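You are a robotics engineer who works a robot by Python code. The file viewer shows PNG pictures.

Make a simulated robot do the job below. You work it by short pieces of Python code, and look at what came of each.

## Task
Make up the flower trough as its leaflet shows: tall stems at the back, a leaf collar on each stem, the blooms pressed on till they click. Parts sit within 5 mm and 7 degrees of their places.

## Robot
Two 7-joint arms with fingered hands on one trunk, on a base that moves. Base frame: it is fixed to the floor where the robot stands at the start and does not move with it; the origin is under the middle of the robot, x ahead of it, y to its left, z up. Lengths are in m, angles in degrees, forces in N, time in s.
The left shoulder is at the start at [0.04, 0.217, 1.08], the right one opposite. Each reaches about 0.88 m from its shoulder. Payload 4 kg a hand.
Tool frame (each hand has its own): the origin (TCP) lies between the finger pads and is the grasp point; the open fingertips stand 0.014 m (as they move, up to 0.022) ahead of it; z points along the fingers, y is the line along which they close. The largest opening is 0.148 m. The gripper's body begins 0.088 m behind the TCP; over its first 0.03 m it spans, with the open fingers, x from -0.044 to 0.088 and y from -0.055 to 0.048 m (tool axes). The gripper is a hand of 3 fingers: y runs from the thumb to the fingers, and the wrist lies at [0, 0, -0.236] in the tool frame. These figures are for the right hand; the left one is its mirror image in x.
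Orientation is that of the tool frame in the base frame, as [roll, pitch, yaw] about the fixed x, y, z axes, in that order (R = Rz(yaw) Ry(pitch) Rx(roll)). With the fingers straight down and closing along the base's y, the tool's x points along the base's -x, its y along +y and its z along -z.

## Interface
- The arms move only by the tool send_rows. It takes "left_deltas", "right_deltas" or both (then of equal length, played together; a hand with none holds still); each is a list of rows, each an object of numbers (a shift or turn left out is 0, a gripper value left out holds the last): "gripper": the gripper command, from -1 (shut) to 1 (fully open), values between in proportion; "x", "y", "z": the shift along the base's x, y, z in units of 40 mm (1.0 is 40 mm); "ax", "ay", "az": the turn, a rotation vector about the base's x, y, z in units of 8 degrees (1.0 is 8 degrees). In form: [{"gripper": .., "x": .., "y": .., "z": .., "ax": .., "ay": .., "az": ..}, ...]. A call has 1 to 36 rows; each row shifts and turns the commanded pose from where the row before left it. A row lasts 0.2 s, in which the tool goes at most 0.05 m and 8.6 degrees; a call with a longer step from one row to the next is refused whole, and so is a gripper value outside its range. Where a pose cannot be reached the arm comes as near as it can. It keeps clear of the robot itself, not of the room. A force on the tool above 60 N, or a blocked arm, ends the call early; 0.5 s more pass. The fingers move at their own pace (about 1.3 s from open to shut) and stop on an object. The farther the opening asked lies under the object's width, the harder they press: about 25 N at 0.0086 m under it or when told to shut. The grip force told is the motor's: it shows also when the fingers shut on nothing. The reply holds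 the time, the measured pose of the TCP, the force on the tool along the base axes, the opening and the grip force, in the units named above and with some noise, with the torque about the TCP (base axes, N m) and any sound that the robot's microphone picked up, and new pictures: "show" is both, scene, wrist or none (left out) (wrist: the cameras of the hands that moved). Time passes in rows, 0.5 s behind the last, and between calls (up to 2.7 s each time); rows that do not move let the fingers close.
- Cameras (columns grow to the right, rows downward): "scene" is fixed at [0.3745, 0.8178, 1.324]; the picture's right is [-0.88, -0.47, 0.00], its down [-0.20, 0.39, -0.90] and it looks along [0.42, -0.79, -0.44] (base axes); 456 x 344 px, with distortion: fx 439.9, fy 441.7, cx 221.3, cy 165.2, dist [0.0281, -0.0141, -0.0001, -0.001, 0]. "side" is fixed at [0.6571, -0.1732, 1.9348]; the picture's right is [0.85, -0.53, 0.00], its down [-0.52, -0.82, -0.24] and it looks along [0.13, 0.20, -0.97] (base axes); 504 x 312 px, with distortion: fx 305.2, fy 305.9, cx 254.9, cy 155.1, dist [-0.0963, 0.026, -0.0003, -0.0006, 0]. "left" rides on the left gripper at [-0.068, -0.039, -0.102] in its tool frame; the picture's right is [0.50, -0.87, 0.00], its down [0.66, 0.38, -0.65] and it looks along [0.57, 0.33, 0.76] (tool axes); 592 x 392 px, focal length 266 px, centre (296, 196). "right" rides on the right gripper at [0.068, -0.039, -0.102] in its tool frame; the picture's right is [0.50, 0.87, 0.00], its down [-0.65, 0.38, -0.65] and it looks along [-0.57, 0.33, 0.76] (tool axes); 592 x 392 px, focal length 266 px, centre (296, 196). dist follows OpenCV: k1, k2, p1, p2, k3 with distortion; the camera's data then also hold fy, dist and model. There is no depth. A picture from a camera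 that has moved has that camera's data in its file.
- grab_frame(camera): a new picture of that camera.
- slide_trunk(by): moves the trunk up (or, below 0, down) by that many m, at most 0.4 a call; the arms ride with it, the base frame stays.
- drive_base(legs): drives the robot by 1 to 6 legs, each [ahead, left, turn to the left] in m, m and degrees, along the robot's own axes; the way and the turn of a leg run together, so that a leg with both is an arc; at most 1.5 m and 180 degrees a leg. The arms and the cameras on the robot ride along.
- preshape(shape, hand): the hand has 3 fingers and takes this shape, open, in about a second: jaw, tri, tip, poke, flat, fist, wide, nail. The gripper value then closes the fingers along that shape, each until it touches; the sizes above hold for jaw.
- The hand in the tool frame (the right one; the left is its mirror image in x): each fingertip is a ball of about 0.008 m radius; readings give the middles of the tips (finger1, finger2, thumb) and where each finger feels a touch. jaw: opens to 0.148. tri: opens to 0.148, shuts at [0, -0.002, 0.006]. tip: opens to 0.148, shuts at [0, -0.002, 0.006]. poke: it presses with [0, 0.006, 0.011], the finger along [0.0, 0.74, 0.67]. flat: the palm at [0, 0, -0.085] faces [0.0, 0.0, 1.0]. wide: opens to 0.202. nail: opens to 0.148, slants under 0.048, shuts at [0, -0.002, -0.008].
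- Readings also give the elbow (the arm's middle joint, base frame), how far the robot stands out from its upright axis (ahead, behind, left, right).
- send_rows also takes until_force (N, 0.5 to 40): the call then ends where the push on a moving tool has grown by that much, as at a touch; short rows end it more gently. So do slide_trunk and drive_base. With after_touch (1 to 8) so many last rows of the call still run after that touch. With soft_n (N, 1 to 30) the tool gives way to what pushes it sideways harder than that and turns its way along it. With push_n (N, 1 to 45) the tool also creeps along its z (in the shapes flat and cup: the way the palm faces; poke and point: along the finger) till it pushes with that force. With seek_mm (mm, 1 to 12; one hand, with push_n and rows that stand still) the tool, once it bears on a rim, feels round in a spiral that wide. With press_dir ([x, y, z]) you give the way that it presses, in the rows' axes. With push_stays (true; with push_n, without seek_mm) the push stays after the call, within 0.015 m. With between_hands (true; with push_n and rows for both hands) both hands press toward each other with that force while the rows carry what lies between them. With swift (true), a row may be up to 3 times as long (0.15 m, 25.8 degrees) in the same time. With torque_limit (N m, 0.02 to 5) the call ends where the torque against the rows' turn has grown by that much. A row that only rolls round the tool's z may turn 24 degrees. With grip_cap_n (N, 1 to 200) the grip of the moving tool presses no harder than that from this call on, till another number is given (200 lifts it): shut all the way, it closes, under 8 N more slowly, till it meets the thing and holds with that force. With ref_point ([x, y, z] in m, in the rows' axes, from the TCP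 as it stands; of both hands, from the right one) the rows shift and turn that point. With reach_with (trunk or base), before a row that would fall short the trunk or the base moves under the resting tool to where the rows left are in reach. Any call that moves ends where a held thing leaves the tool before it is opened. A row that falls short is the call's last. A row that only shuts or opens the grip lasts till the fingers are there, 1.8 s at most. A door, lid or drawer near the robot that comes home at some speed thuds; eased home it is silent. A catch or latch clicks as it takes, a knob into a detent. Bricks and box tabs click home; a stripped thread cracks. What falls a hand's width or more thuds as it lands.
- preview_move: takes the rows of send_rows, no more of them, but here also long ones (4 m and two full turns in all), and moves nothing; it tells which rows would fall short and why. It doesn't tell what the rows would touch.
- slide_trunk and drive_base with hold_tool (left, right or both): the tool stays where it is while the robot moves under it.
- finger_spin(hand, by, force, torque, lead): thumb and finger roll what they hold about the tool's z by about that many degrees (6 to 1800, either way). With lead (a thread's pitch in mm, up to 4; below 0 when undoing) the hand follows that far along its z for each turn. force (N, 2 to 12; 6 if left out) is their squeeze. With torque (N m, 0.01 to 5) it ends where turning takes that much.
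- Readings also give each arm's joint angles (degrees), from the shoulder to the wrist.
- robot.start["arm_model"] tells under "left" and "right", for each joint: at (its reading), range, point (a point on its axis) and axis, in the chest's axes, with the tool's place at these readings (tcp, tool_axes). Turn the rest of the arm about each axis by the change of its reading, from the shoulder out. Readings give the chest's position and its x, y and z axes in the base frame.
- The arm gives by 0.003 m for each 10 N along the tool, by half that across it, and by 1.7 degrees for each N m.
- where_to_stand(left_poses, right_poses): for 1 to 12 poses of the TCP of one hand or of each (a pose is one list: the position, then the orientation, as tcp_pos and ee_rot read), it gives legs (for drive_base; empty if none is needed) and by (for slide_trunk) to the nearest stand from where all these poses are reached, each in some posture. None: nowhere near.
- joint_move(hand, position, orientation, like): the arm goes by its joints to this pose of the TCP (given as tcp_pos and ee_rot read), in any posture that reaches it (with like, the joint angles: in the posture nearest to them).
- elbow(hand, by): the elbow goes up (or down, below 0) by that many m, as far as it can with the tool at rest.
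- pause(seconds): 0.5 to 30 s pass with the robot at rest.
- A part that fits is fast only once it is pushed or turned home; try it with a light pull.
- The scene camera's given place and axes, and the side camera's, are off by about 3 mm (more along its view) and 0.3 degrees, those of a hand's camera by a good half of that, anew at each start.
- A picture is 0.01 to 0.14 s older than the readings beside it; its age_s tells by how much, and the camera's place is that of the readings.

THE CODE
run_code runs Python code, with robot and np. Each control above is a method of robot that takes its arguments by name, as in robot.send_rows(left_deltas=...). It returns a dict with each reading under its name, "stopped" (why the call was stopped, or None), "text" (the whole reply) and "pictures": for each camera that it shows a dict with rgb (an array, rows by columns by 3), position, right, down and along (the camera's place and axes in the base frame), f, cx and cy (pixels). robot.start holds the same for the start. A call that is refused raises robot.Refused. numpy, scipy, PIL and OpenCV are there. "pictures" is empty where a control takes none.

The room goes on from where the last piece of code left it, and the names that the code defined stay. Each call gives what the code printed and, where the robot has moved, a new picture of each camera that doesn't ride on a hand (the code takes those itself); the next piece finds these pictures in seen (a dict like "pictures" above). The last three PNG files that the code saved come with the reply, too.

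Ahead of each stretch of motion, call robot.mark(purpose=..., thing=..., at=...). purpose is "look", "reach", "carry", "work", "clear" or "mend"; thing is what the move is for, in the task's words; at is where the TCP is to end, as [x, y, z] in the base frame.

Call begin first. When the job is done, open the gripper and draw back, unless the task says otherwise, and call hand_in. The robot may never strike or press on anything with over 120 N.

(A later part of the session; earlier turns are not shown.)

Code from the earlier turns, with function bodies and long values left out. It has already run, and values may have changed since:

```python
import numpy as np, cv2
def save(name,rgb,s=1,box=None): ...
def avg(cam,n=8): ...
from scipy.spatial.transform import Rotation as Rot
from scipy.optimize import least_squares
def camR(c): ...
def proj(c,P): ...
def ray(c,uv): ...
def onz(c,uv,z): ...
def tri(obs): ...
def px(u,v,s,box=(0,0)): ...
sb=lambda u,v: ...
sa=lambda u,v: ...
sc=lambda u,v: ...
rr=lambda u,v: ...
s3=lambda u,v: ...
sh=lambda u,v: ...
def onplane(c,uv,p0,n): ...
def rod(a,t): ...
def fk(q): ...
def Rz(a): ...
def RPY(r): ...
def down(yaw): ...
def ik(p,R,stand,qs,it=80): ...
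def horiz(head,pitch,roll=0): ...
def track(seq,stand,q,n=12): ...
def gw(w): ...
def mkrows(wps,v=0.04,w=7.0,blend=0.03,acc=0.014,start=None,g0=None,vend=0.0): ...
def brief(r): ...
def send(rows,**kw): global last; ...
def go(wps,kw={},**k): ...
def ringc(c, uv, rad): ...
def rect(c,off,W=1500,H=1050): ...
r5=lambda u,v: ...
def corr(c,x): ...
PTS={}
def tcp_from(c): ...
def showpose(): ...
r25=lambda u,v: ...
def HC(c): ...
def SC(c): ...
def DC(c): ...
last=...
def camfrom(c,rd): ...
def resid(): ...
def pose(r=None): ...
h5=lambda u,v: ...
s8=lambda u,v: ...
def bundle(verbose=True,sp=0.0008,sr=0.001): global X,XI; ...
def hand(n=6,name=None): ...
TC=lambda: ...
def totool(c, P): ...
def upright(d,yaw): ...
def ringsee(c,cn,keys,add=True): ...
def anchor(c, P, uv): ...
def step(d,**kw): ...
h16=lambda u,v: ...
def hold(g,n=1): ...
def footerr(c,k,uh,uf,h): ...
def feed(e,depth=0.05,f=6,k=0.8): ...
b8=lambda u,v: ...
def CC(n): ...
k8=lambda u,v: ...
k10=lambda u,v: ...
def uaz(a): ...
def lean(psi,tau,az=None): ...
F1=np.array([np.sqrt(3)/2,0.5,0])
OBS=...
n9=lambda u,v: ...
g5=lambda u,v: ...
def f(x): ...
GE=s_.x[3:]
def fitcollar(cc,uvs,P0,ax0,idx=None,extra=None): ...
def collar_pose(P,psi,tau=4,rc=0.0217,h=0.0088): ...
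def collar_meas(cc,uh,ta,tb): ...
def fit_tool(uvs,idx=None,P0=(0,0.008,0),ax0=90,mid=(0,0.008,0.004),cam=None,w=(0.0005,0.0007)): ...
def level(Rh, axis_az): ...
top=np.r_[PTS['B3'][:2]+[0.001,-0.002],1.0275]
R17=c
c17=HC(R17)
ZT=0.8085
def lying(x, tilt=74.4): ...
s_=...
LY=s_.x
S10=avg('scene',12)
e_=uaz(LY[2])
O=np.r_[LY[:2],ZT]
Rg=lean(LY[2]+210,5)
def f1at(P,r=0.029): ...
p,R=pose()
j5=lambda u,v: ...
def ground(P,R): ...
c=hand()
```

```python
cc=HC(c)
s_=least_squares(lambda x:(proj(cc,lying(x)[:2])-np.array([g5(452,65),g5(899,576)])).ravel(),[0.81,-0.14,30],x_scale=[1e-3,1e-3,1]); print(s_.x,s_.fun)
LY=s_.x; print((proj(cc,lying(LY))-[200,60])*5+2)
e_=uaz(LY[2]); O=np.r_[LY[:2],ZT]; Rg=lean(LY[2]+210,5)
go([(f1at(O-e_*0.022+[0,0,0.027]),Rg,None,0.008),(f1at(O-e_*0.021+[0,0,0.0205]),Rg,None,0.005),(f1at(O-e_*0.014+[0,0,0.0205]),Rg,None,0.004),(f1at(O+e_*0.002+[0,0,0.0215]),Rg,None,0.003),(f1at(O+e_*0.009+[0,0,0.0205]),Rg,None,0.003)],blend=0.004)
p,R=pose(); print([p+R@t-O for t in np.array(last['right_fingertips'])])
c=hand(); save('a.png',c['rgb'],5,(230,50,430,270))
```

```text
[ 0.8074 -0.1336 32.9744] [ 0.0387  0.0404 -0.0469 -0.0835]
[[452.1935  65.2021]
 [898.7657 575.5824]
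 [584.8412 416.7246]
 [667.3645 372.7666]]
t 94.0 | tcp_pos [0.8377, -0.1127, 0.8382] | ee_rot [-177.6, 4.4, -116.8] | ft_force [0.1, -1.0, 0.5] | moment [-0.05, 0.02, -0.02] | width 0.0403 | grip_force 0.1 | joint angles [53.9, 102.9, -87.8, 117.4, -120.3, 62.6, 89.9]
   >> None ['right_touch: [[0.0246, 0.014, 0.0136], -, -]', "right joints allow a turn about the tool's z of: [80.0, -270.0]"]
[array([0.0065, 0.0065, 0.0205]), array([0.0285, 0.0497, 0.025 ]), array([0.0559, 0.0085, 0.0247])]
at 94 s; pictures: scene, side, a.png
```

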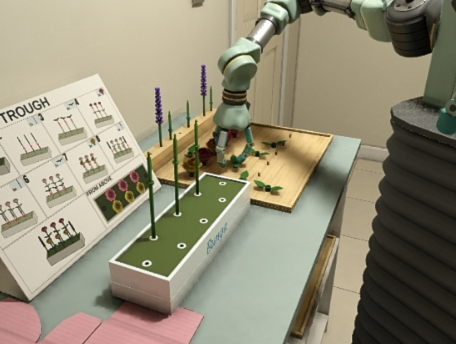

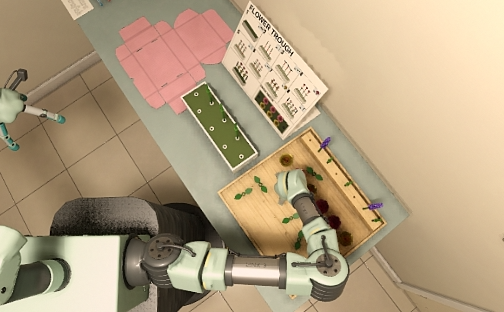

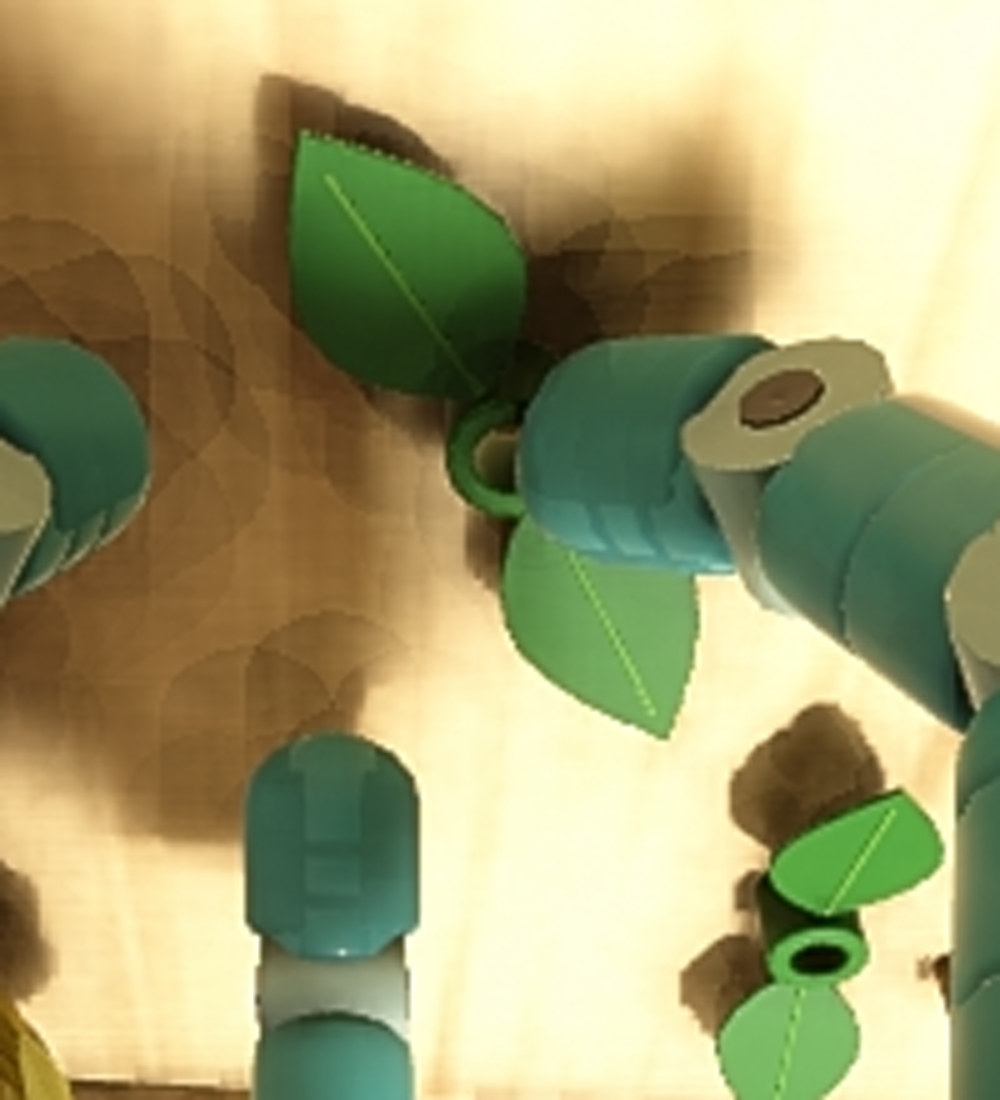

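```python
P,ax=collar_meas(HC(c),j5(508,458),j5(301,130),j5(666,741))
def collar_pose(P,psi,tau=5,rc=0.0217,h=0.0094,bias=0.0005):
    R=lean(psi,tau); lone=np.r_[P[:2],ZT+h]+(0.0145-bias)*uaz(psi-30)
    return lone-R@(rc*F1+[0,0,0.006]),R
g,Rg=collar_pose(P,ax+120); print(g)
robot.mark(purpose='reach',thing='leaf collar',at=list(g))
p,R=pose()
go([(p+[0,0,0.007],None,None,0.005),(g+[0,0,0.0195],Rg,None,0.008),(g+[0,0,0.0008],Rg,None,0.005)],blend=0.003)
p,R=pose(); print([p+R@t for t in np.array(last['right_fingertips'])])
c=hand(); save('a.png',c['rgb'],5,(200,60,400,280))
```

```text
hub [ 0.8217 -0.124   0.8195] axis 124.9 span 0.07826931927431106 mid [ 0.8212 -0.1239  0.8244]
[ 0.8275 -0.12    0.8258]
t 96.1 | tcp_pos [0.829, -0.1171, 0.8253] | ee_rot [-177.2, 4.4, -115.1] | ft_force [0.4, 0.4, 0.8] | moment [0.01, 0.03, -0.02] | width 0.0407 | grip_force 0.1 | joint angles [52.8, 103.1, -89.9, 118.7, -122.5, 59.3, 91.7]
   >> None ['right_touch: [[0.0239, 0.0146, 0.015], -, -]', "right joints allow a turn about the tool's z of: [80.0, -270.0]"]
[array([ 0.8057, -0.1322,  0.816 ]), array([ 0.8265, -0.0884,  0.8205]), array([ 0.855 , -0.1288,  0.8205])]
at 96 s; pictures: scene, side, a.png
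```

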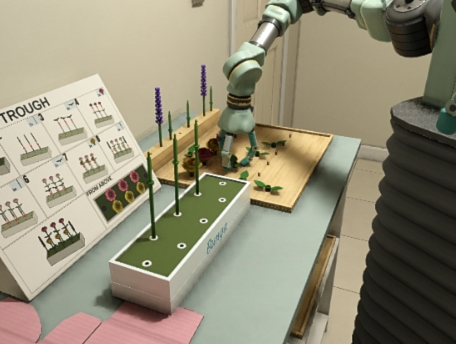

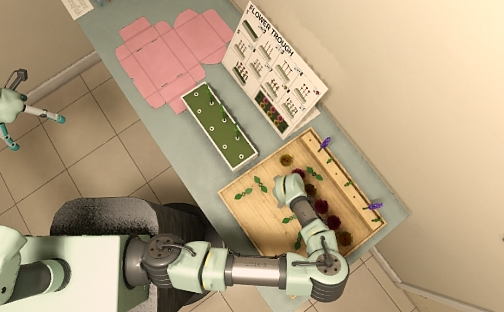

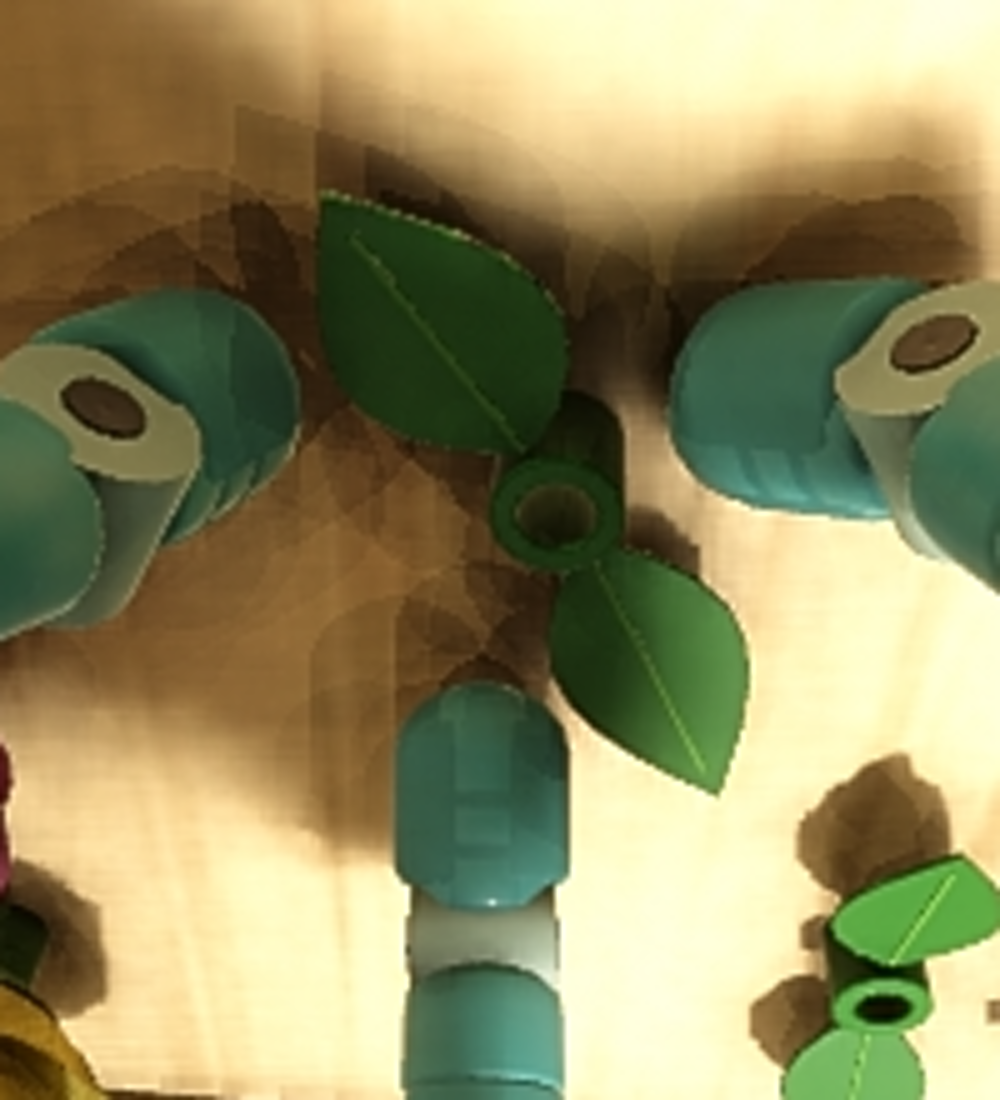

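```python
HZ=0.8200
def collar_meas(cc,uh,ta,tb):
    P=onz(cc,uh,HZ); A_=onz(cc,ta,HZ+0.0049); B_=onz(cc,tb,HZ+0.0049); d=B_-A_; ax=np.degrees(np.arctan2(d[1],d[0]))%180
    print('hub',P,'axis',ax.round(1),'span',np.linalg.norm(d),'mid',(A_+B_)/2); return P,ax
P,ax=collar_meas(HC(c),g5(555,515),g5(322,192),g5(717,797))
g,Rg=collar_pose(P,ax+120,tau=4.5); p,R=pose(); g[2]=p[2]+0.0006; print(g-p)
send(mkrows([(g,Rg,None)],v=0.002)+hold(gw(0.042))+hold(-1),grip_cap_n=4)
print(last['right_fingertips'])
c=hand(); save('a.png',c['rgb'],5,(200,60,400,280))
```

```text
hub [ 0.8228 -0.124   0.82  ] axis 124.9 span 0.07675775689094691 mid [ 0.8227 -0.1239  0.8249]
[-0.0003 -0.0028  0.0006]
t 97.9 | tcp_pos [0.8288, -0.1216, 0.8257] | ee_rot [-177.6, 3.9, -115.2] | ft_force [0.2, 0.4, -0.7] | moment [0.0, -0.01, -0.04] | width 0.0098 | grip_force 0.1 | joint angles [52.6, 103.3, -89.8, 118.5, -121.6, 59.5, 90.7]
   >> None ['right_mean force: [-0.19, 0.43, -0.07]', 'right_touch: [[0.0125, 0.008, 0.0052], -, -]', "right joints allow a turn about the tool's z of: [80.0, -270.0]"]
[[0.0181, 0.0115, 0.0059], [-0.0106, 0.006, 0.0063], [0.0003, -0.0092, 0.0063]]
at 98 s; pictures: scene, side, a.png
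```

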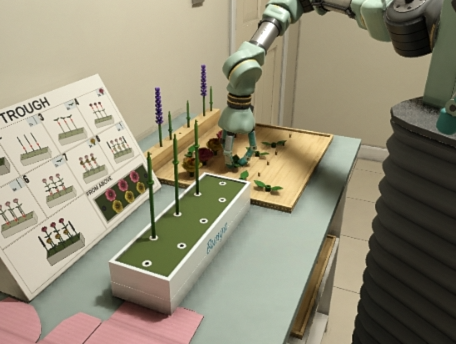

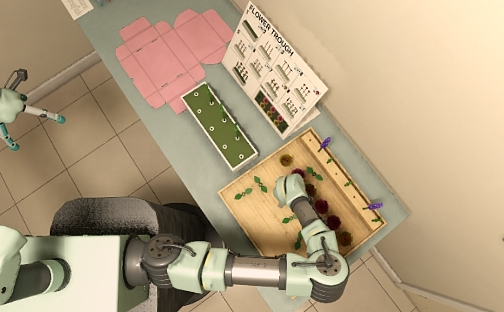

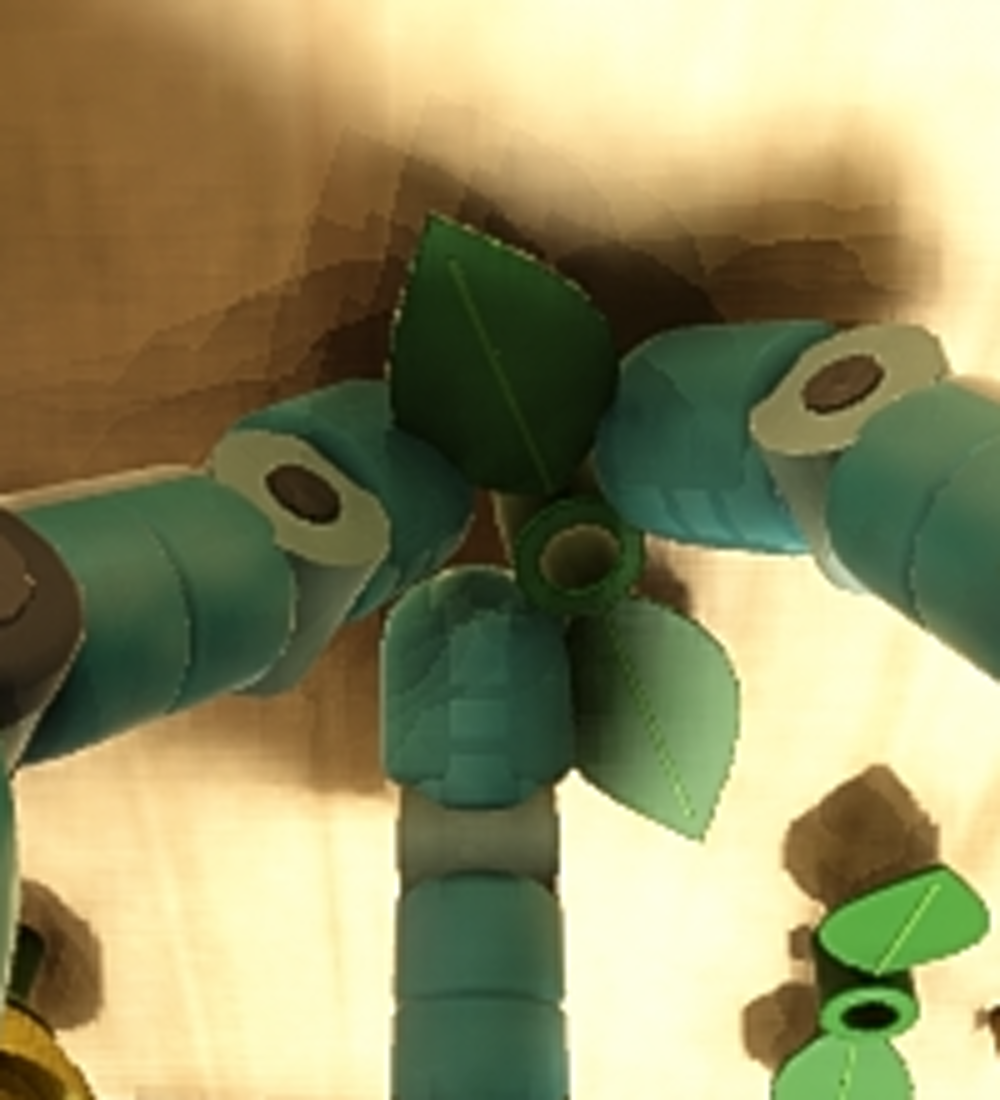

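```python
send(hold(-1,2))
print(last['right_fingertips'])
c=hand(); save('a.png',c['rgb'],5,(200,60,400,280))
```

```text
t 98.6 | tcp_pos [0.8288, -0.1215, 0.8256] | ee_rot [-177.6, 3.9, -115.2] | ft_force [-0.5, 0.8, 0.0] | moment [-0.02, -0.04, 0.01] | width 0.0039 | grip_force 4.2 | joint angles [52.6, 103.3, -89.8, 118.5, -121.6, 59.5, 90.7]
   >> None ['right_mean force: [0.18, 0.2, 0.34]', 'right_touch: [[0.0119, 0.0083, 0.0056], -, -]', "right joints allow a turn about the tool's z of: [80.0, -270.0]"]
[[0.0169, 0.0091, 0.0053], [-0.0076, 0.0051, 0.0063], [-0.0007, -0.0047, 0.0057]]
at 99 s; pictures: scene, side, a.png
```

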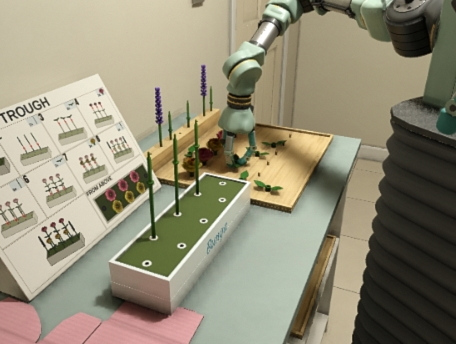

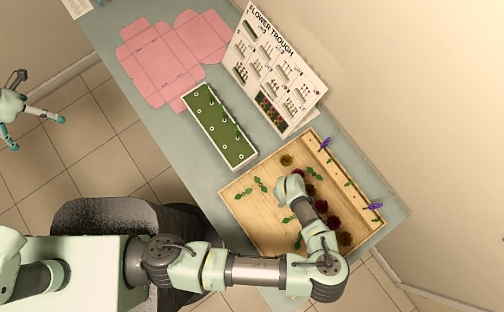

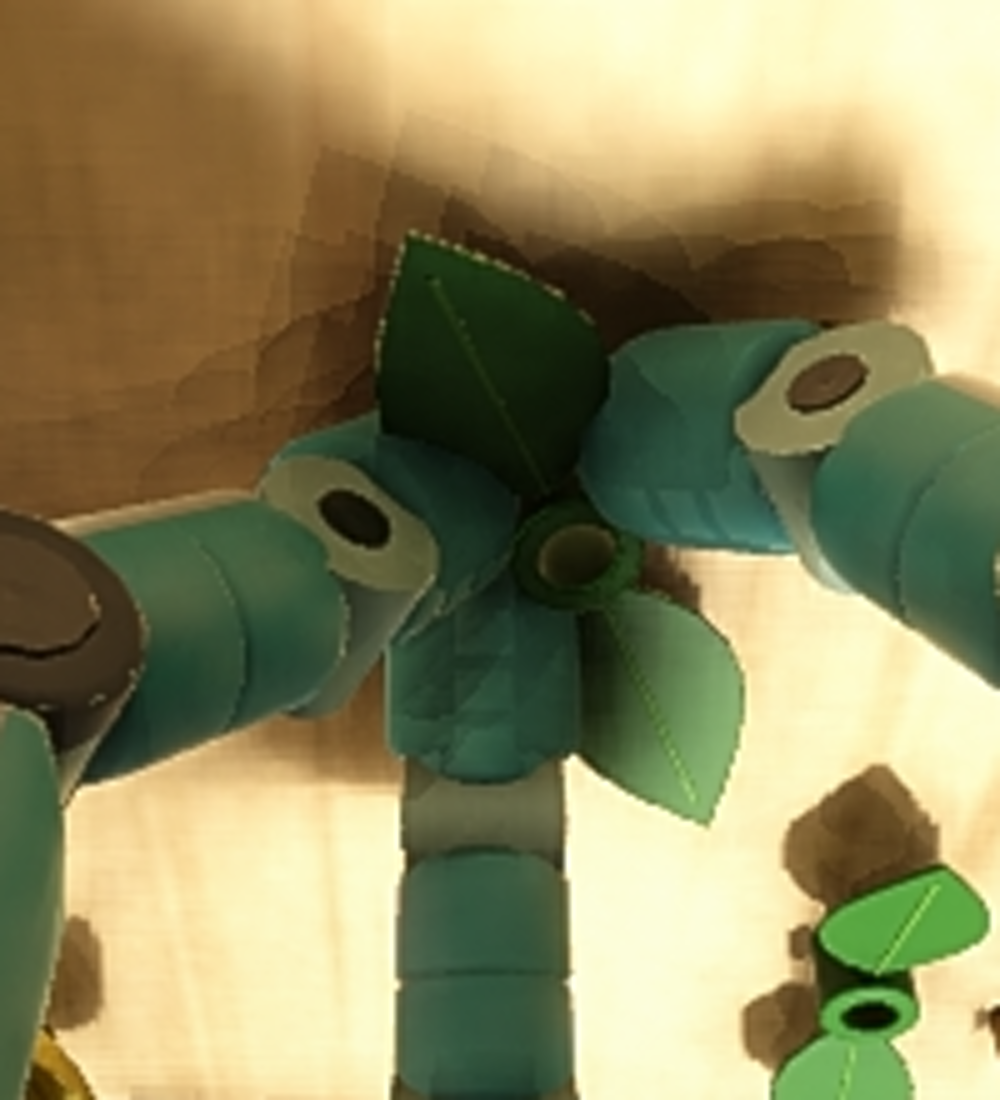

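```python
R18=c; save('a.png',c['rgb'],10,(255,95,365,235))
uv=[g5(577,556),g5(545,494),g5(434,280),g5(696,801),g5(409,232),g5(708,826)]
Pn,Rn=fitcollar(HC(c),uv,P,125,extra=ground)
p,R=pose(); print('tips in collar frame',[(Rn.T@(p+R@t-Pn)*1000).round(1) for t in np.array(last['right_fingertips'])])
print('hub in tool',R.T@(Pn-p),R.T@Rn)
```

```text
hub [ 0.8199 -0.1239  0.8207] up [-0.2207 -0.0756  0.9724] tilt 13.5 axis 118.7 res [-0.1  0.2  0.3  0.2 -0.4 -0.6 -0.  -0.   0.2  0.4 -0.  -0.2]
tips in collar frame [array([-4.6,  9.8,  0.2]), array([  6.5, -12.1,  -3.7]), array([ -5.5, -12.3,  -3.7])]
hub in tool [0.0063 0.0072 0.0042] [[-0.584   0.8061  0.0959]
 [ 0.8104  0.5721  0.1263]
 [ 0.047   0.1514 -0.9873]]
at 99 s; pictures: a.png
```

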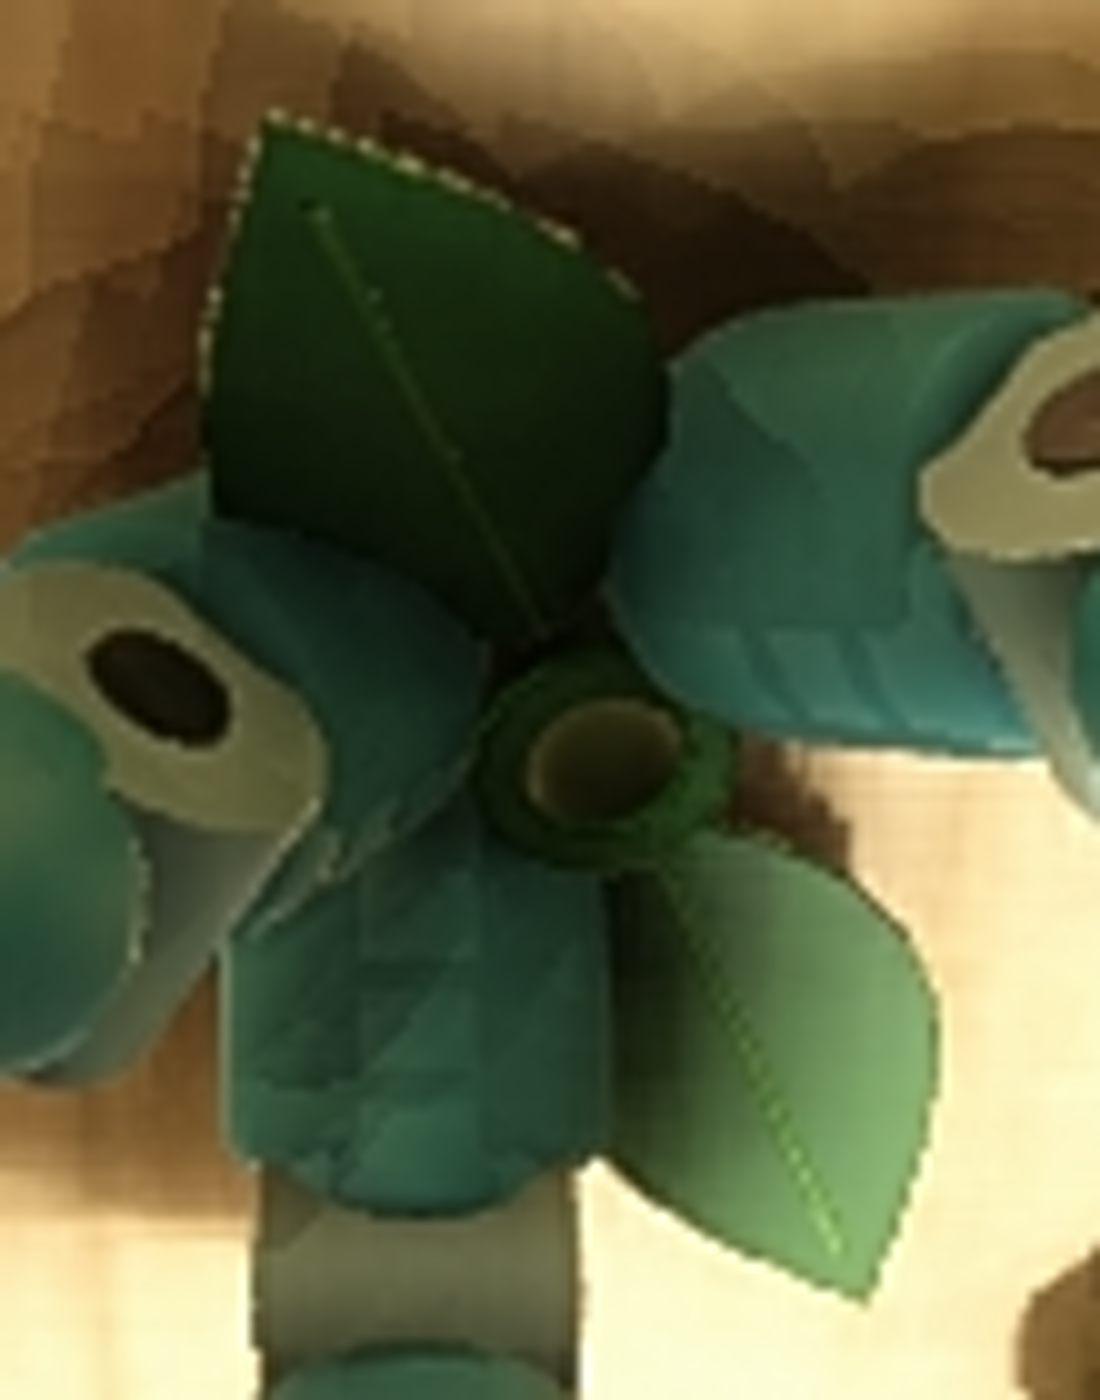

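```python
send(hold(-1,3),grip_cap_n=8)
print(last['right_fingertips'])
c=hand(); save('a.png',c['rgb'],10,(255,95,365,235))
```

```text
t 99.3 | tcp_pos [0.8288, -0.1215, 0.8256] | ee_rot [-177.6, 3.9, -115.2] | ft_force [-0.9, -0.9, 0.9] | moment [0.01, -0.01, -0.03] | width 0.0023 | grip_force 8.2 | joint angles [52.6, 103.3, -89.8, 118.5, -121.6, 59.5, 90.7]
   >> None ['right_mean force: [0.37, -0.19, 0.19]', 'right_touch: [[0.0115, 0.0078, 0.0042], -, -]', "right joints allow a turn about the tool's z of: [80.0, -270.0]"]
[[0.0168, 0.0105, 0.0058], [-0.0057, 0.0017, 0.0047], [-0.0001, -0.0028, 0.0046]]
at 99 s; pictures: scene, side, a.png
```

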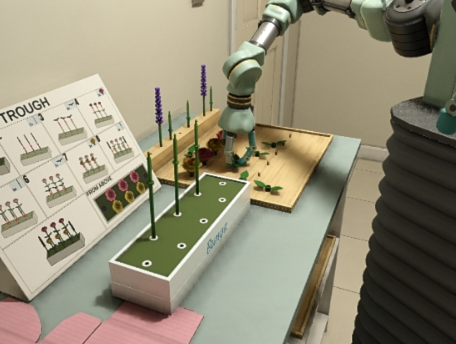

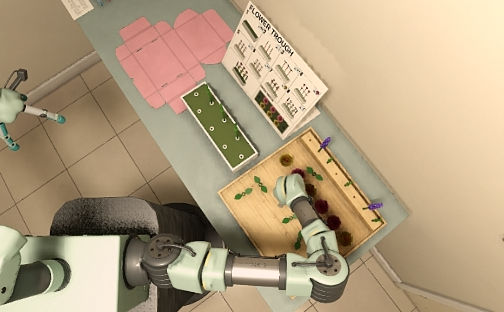

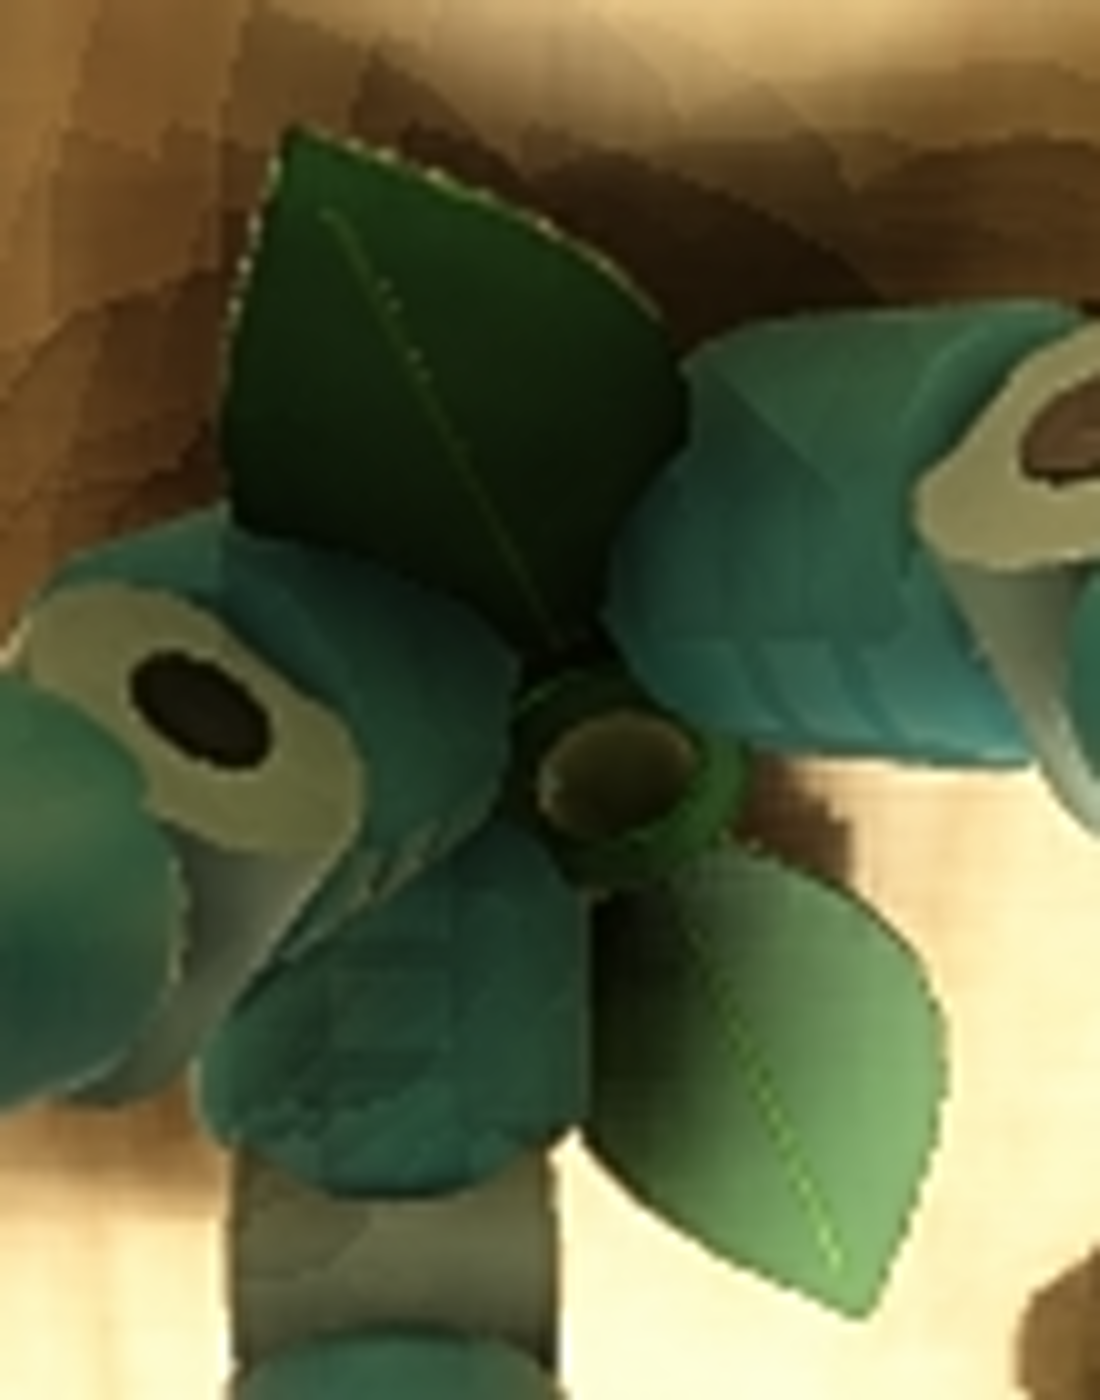

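```python
t10=lambda u,v:px(u,v,10,(255,95))
Pn,Rn=fitcollar(HC(c),[t10(618,777),t10(560,645),t10(325,213),t10(840,1270),t10(292,125),t10(868,1320)],P,125,extra=ground)
p,R=pose(); Ph=R.T@(Pn-p); Rh=R.T@Rn; print(Ph,Rh)
Rt=level(Rh,113.5); tgt=top+[0,0,0.024]-Rt@Ph; print(Rot.from_matrix(Rt).as_euler('xyz',degrees=True))
robot.mark(purpose='carry',thing='leaf collar',at=list(tgt-[0,0,0.063]))
go([(p+[0,0,0.015],None,None,0.006),(p+[0,0.01,0.12],None,None,0.03),(tgt+[0.005,-0.09,0.012],Rt,None),(tgt,Rt,None,0.02)],blend=0.05)
print(last['right_fingertips'])
c=hand(name='R19'); save('a.png',c['rgb'],5,(200,30,400,280))
S10=avg('scene',12); save('b.png',S10['rgb'],12,(150,70,250,170))
```

```text
hub [ 0.8191 -0.1232  0.8203] up [-0.1372 -0.0516  0.9892] tilt 8.4 axis 118.4 res [-0.2 -0.3  0.1  0.4  0.5 -0.1  0.3  0.  -0.5  0.1 -0.3 -0. ]
[0.006  0.0083 0.0045] [[-0.5911  0.8057  0.0376]
 [ 0.8061  0.5887  0.0604]
 [ 0.0265  0.066  -0.9975]]
[ 176.5342   -2.1553 -120.2317]
t 103.5 | tcp_pos [0.7923, 0.1334, 1.0569] | ee_rot [176.5, -2.1, -120.1] | ft_force [0.3, 0.1, 0.0] | moment [-0.02, 0.0, 0.02] | width 0.004 | grip_force 8.6 | joint angles [86.6, 65.2, -67.1, 102.8, -136.7, 140.0, 75.6]
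   >> None ['right_touch: [[0.0123, 0.0061, 0.0049], -, -]', "right joints allow a turn about the tool's z of: [110.0, -260.0]"]
[[0.0168, 0.0105, 0.0058], [-0.0069, 0.0016, 0.0051], [0.0001, -0.0027, 0.004]]
at 104 s; pictures: scene, side, a.png, b.png
```

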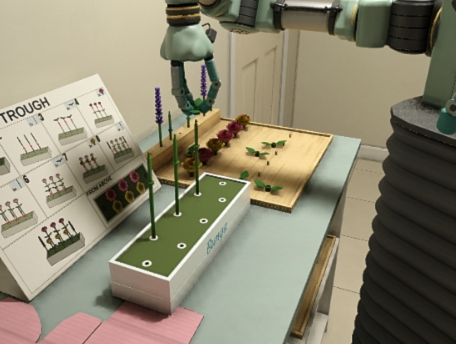

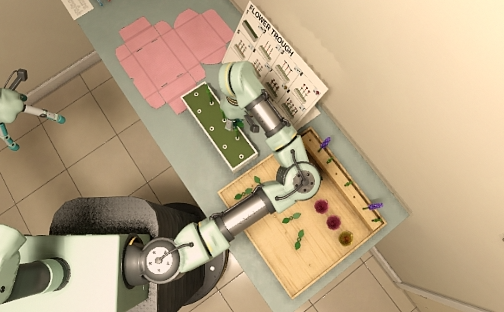

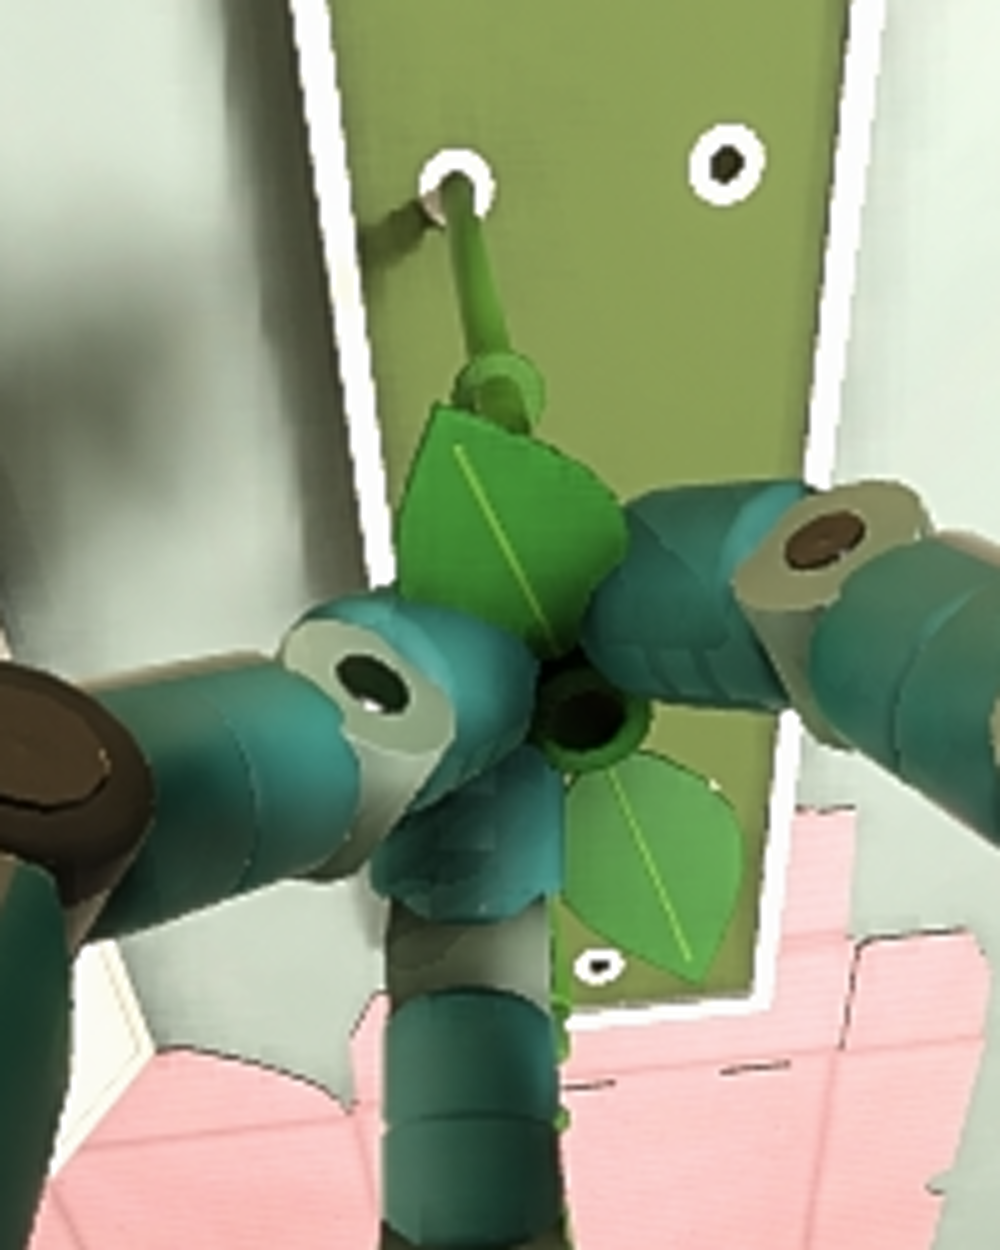

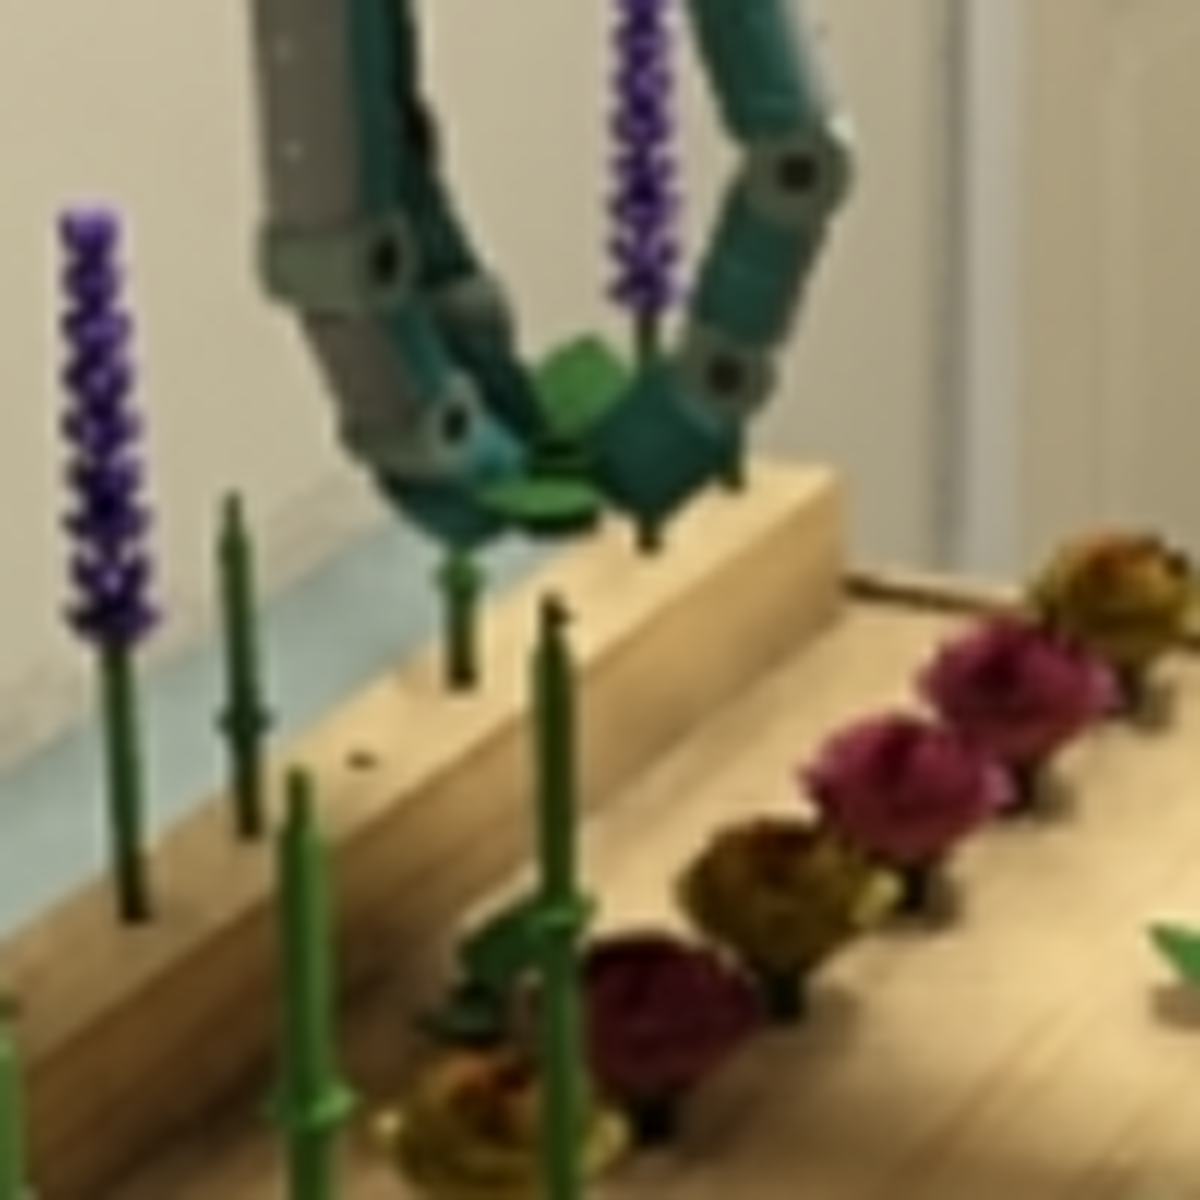

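```python
R19=c; w12=lambda u,v:px(u,v,12,(150,70))
OBS+=[('R19','B3',h5(457,186),0.3),('R19','F3',h5(727,164),0.3),('R19','L',h5(599,966),0.4),('R19','A3m',h5(499,392),0.4),('S0','A3m',w12(559,912),0.3)]
s=bundle(False); print(XI['R19'],[(k,PTS[k]) for k in ['A3m','A2m','A1m','B3']])
ch=CC('R19'); cs=CC('S0')
def tipfrom(base,bead,hb=0.1088,ht=0.1622): return base+(bead-base)*ht/hb
bead=onz(ch,h5(499,392),PTS['B3'][2]+0.1088); tip=tipfrom(PTS['B3'],bead); print('bead',bead,'tip',tip,(proj(cs,tip)-[150,70])*12+5.5)
Ph,Rh=fit_tool([h5(589,713),h5(552,650),h5(459,447),h5(690,958),h5(438,405),h5(701,985)],P0=Ph,ax0=125,mid=(0.006,0.0075,0.006),w=(0.002,0.002))
def toworld(c,Pt):
    t=TC(); return c['position']+((Pt-t['position'])@camR(t).T)@camR(c)
hub=toworld(ch,Ph); print('hub',hub,(hub-tip)*1000,(proj(cs,[hub,hub-[0,0,0.012]])-[150,70])*12+5.5)
for z in (0.003,0.0045,0.006):
    q=onz(TC(),h5(589,713),z); hb=toworld(ch,q); print(q,(hb-tip)*1000,(proj(cs,[hb])-[150,70])*12+5.5)
```

```text
[ 0.0001  0.0003  0.0006 -0.      0.0001 -0.0002] [('A3m', array([0.7834, 0.1335, 0.9732])), ('A2m', array([0.7782, 0.2163, 0.9738])), ('A1m', array([0.773 , 0.3016, 0.9738])), ('B3', array([0.7828, 0.1344, 0.8651]))]
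bead [0.7834 0.1331 0.9739] tip [0.7837 0.1325 1.0273] [[555.8678 597.7801]]
hub top [0.0034 0.0104 0.0081] up [ 0.0666  0.0897 -0.9937] tilt 6.4 leaf axis [-0.6073  0.7939  0.031 ] res [-0.9  0.7  1.3  1.1 -0.4 -0.5  0.  -0.1 -0.  -0.4 -0.1 -0.8 -0.8  0.   0.  -0.   0. ] pinch in collar [-0.004   0.0001  0.002 ]
hub [0.781  0.1363 1.0494] [-2.7286  3.7872 22.0257] [[556.1148 475.389 ]
 [557.4433 547.9681]]
[0.0068 0.0083 0.003 ] [-2.2747 -0.2537 27.0644] [[566.1155 436.9807]]
[0.006  0.0089 0.0045] [-2.5357  0.8203 25.578 ] [[564.2452 448.2155]]
[0.0051 0.0096 0.006 ] [-2.7968  1.8943 24.0917] [[562.3734 459.4582]]
at 104 s; pictures: none, as the robot has not moved
```

```python
Ph=onz(TC(),h5(589,713),0.0047); hub=toworld(ch,Ph); e=hub-tip
p,R=pose()
go([(p+[-e[0],-e[1],-0.006],None,None,0.004),(p+[-e[0],-e[1],-0.0095],None,None,0.003)],blend=0.002)
def thread_err(c,k,ubase,ubead,Ph,hb=0.1088,ht=0.1622):
    cc=anchor(HC(c),PTS[k],ubase); bead=onz(cc,ubead,PTS[k][2]+hb); tip=tipfrom(PTS[k],bead,hb,ht); e=toworld(cc,Ph)-tip
    print('lean',(tip-PTS[k])*1000,'hub-tip',e*1000); return e
c=hand(); save('a.png',c['rgb'],10,(255,50,365,190))
```

```text
t 104.5 | tcp_pos [0.7957, 0.1324, 1.0478] | ee_rot [176.4, -2.0, -120.2] | ft_force [1.2, -0.1, 0.4] | moment [-0.01, 0.0, 0.0] | width 0.004 | grip_force 7.6 | joint angles [84.9, 65.6, -66.6, 102.9, -136.4, 138.3, 75.9]
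   >> None ['right_touch: [[0.0116, 0.0071, 0.0054], -, -]', "right joints allow a turn about the tool's z of: [110.0, -260.0]"]
at 105 s; pictures: scene, side, a.png
```

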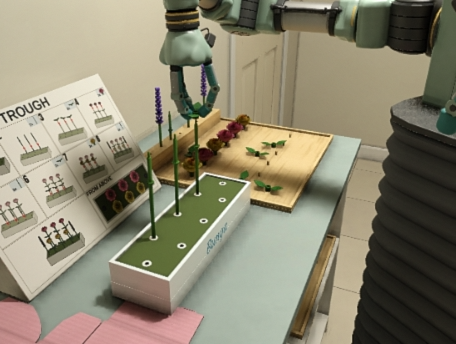

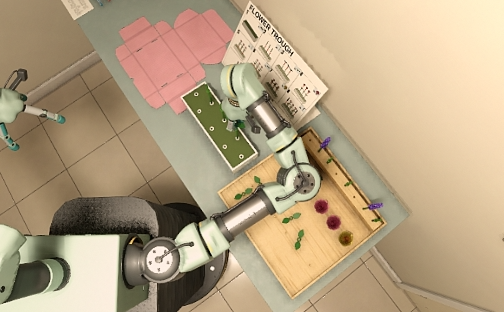

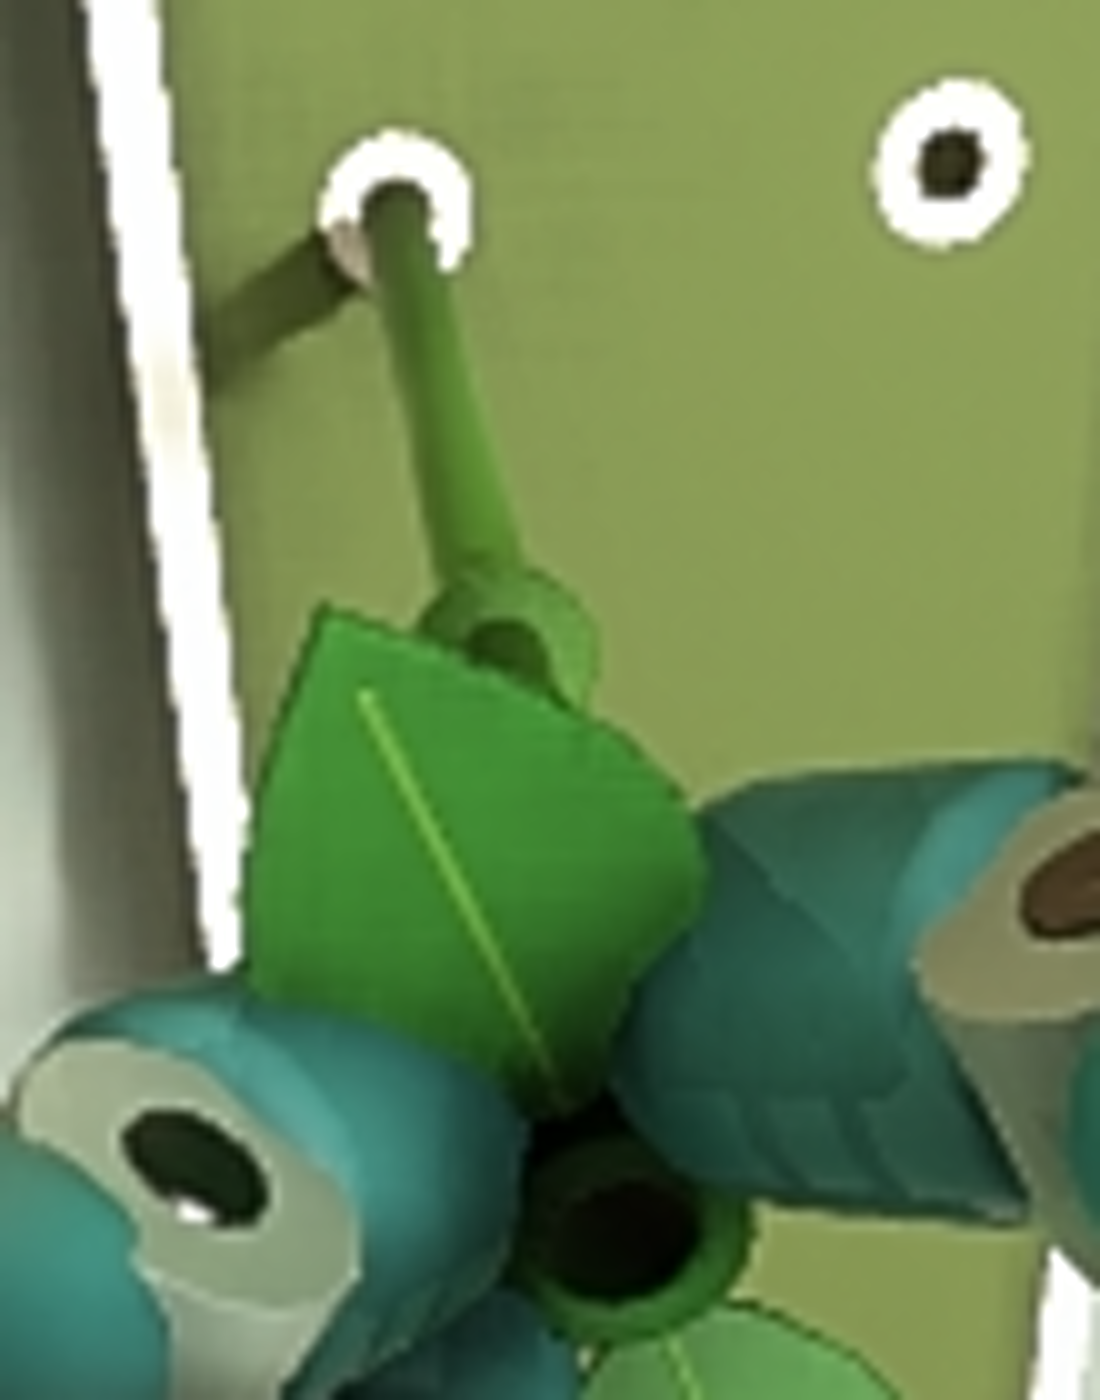

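```python
u10=lambda u,v:px(u,v,10,(255,50))
Ph=onz(TC(),u10(628,1238),0.0047)
e=thread_err(c,'B3',u10(397,210),u10(507,652),Ph)
robot.mark(purpose='work',thing='leaf collar',at=list(pose()[0]-[0,0,0.054]))
send([step([-e[0]*0.8,-e[1]*0.8,-0.001]),step([0,0,-0.002])]+[step([0,0,-0.003])]*5+[step([0,0,-0.005])]*8,until_force=2)
c=hand(); save('a.png',c['rgb'],5,(200,30,400,280))
S11=avg('scene',8); save('b.png',S11['rgb'],12,(150,70,250,170))
```

```text
lean [ -0.0357  -1.986  162.2   ] hub-tip [ 1.1178  0.202  16.5962]
t 108.0 | tcp_pos [0.7941, 0.1318, 0.9909] | ee_rot [176.4, -2.0, -120.2] | ft_force [-0.1, 0.3, 1.8] | moment [-0.02, -0.02, -0.02] | width 0.004 | grip_force 7.9 | joint angles [74.5, 66.4, -63.5, 105.0, -135.1, 128.8, 81.7]
   >> None ['right_touch: [[0.0124, 0.0063, 0.0048], -, -]', "right joints allow a turn about the tool's z of: [110.0, -260.0]"]
at 108 s; pictures: scene, side, a.png, b.png
```

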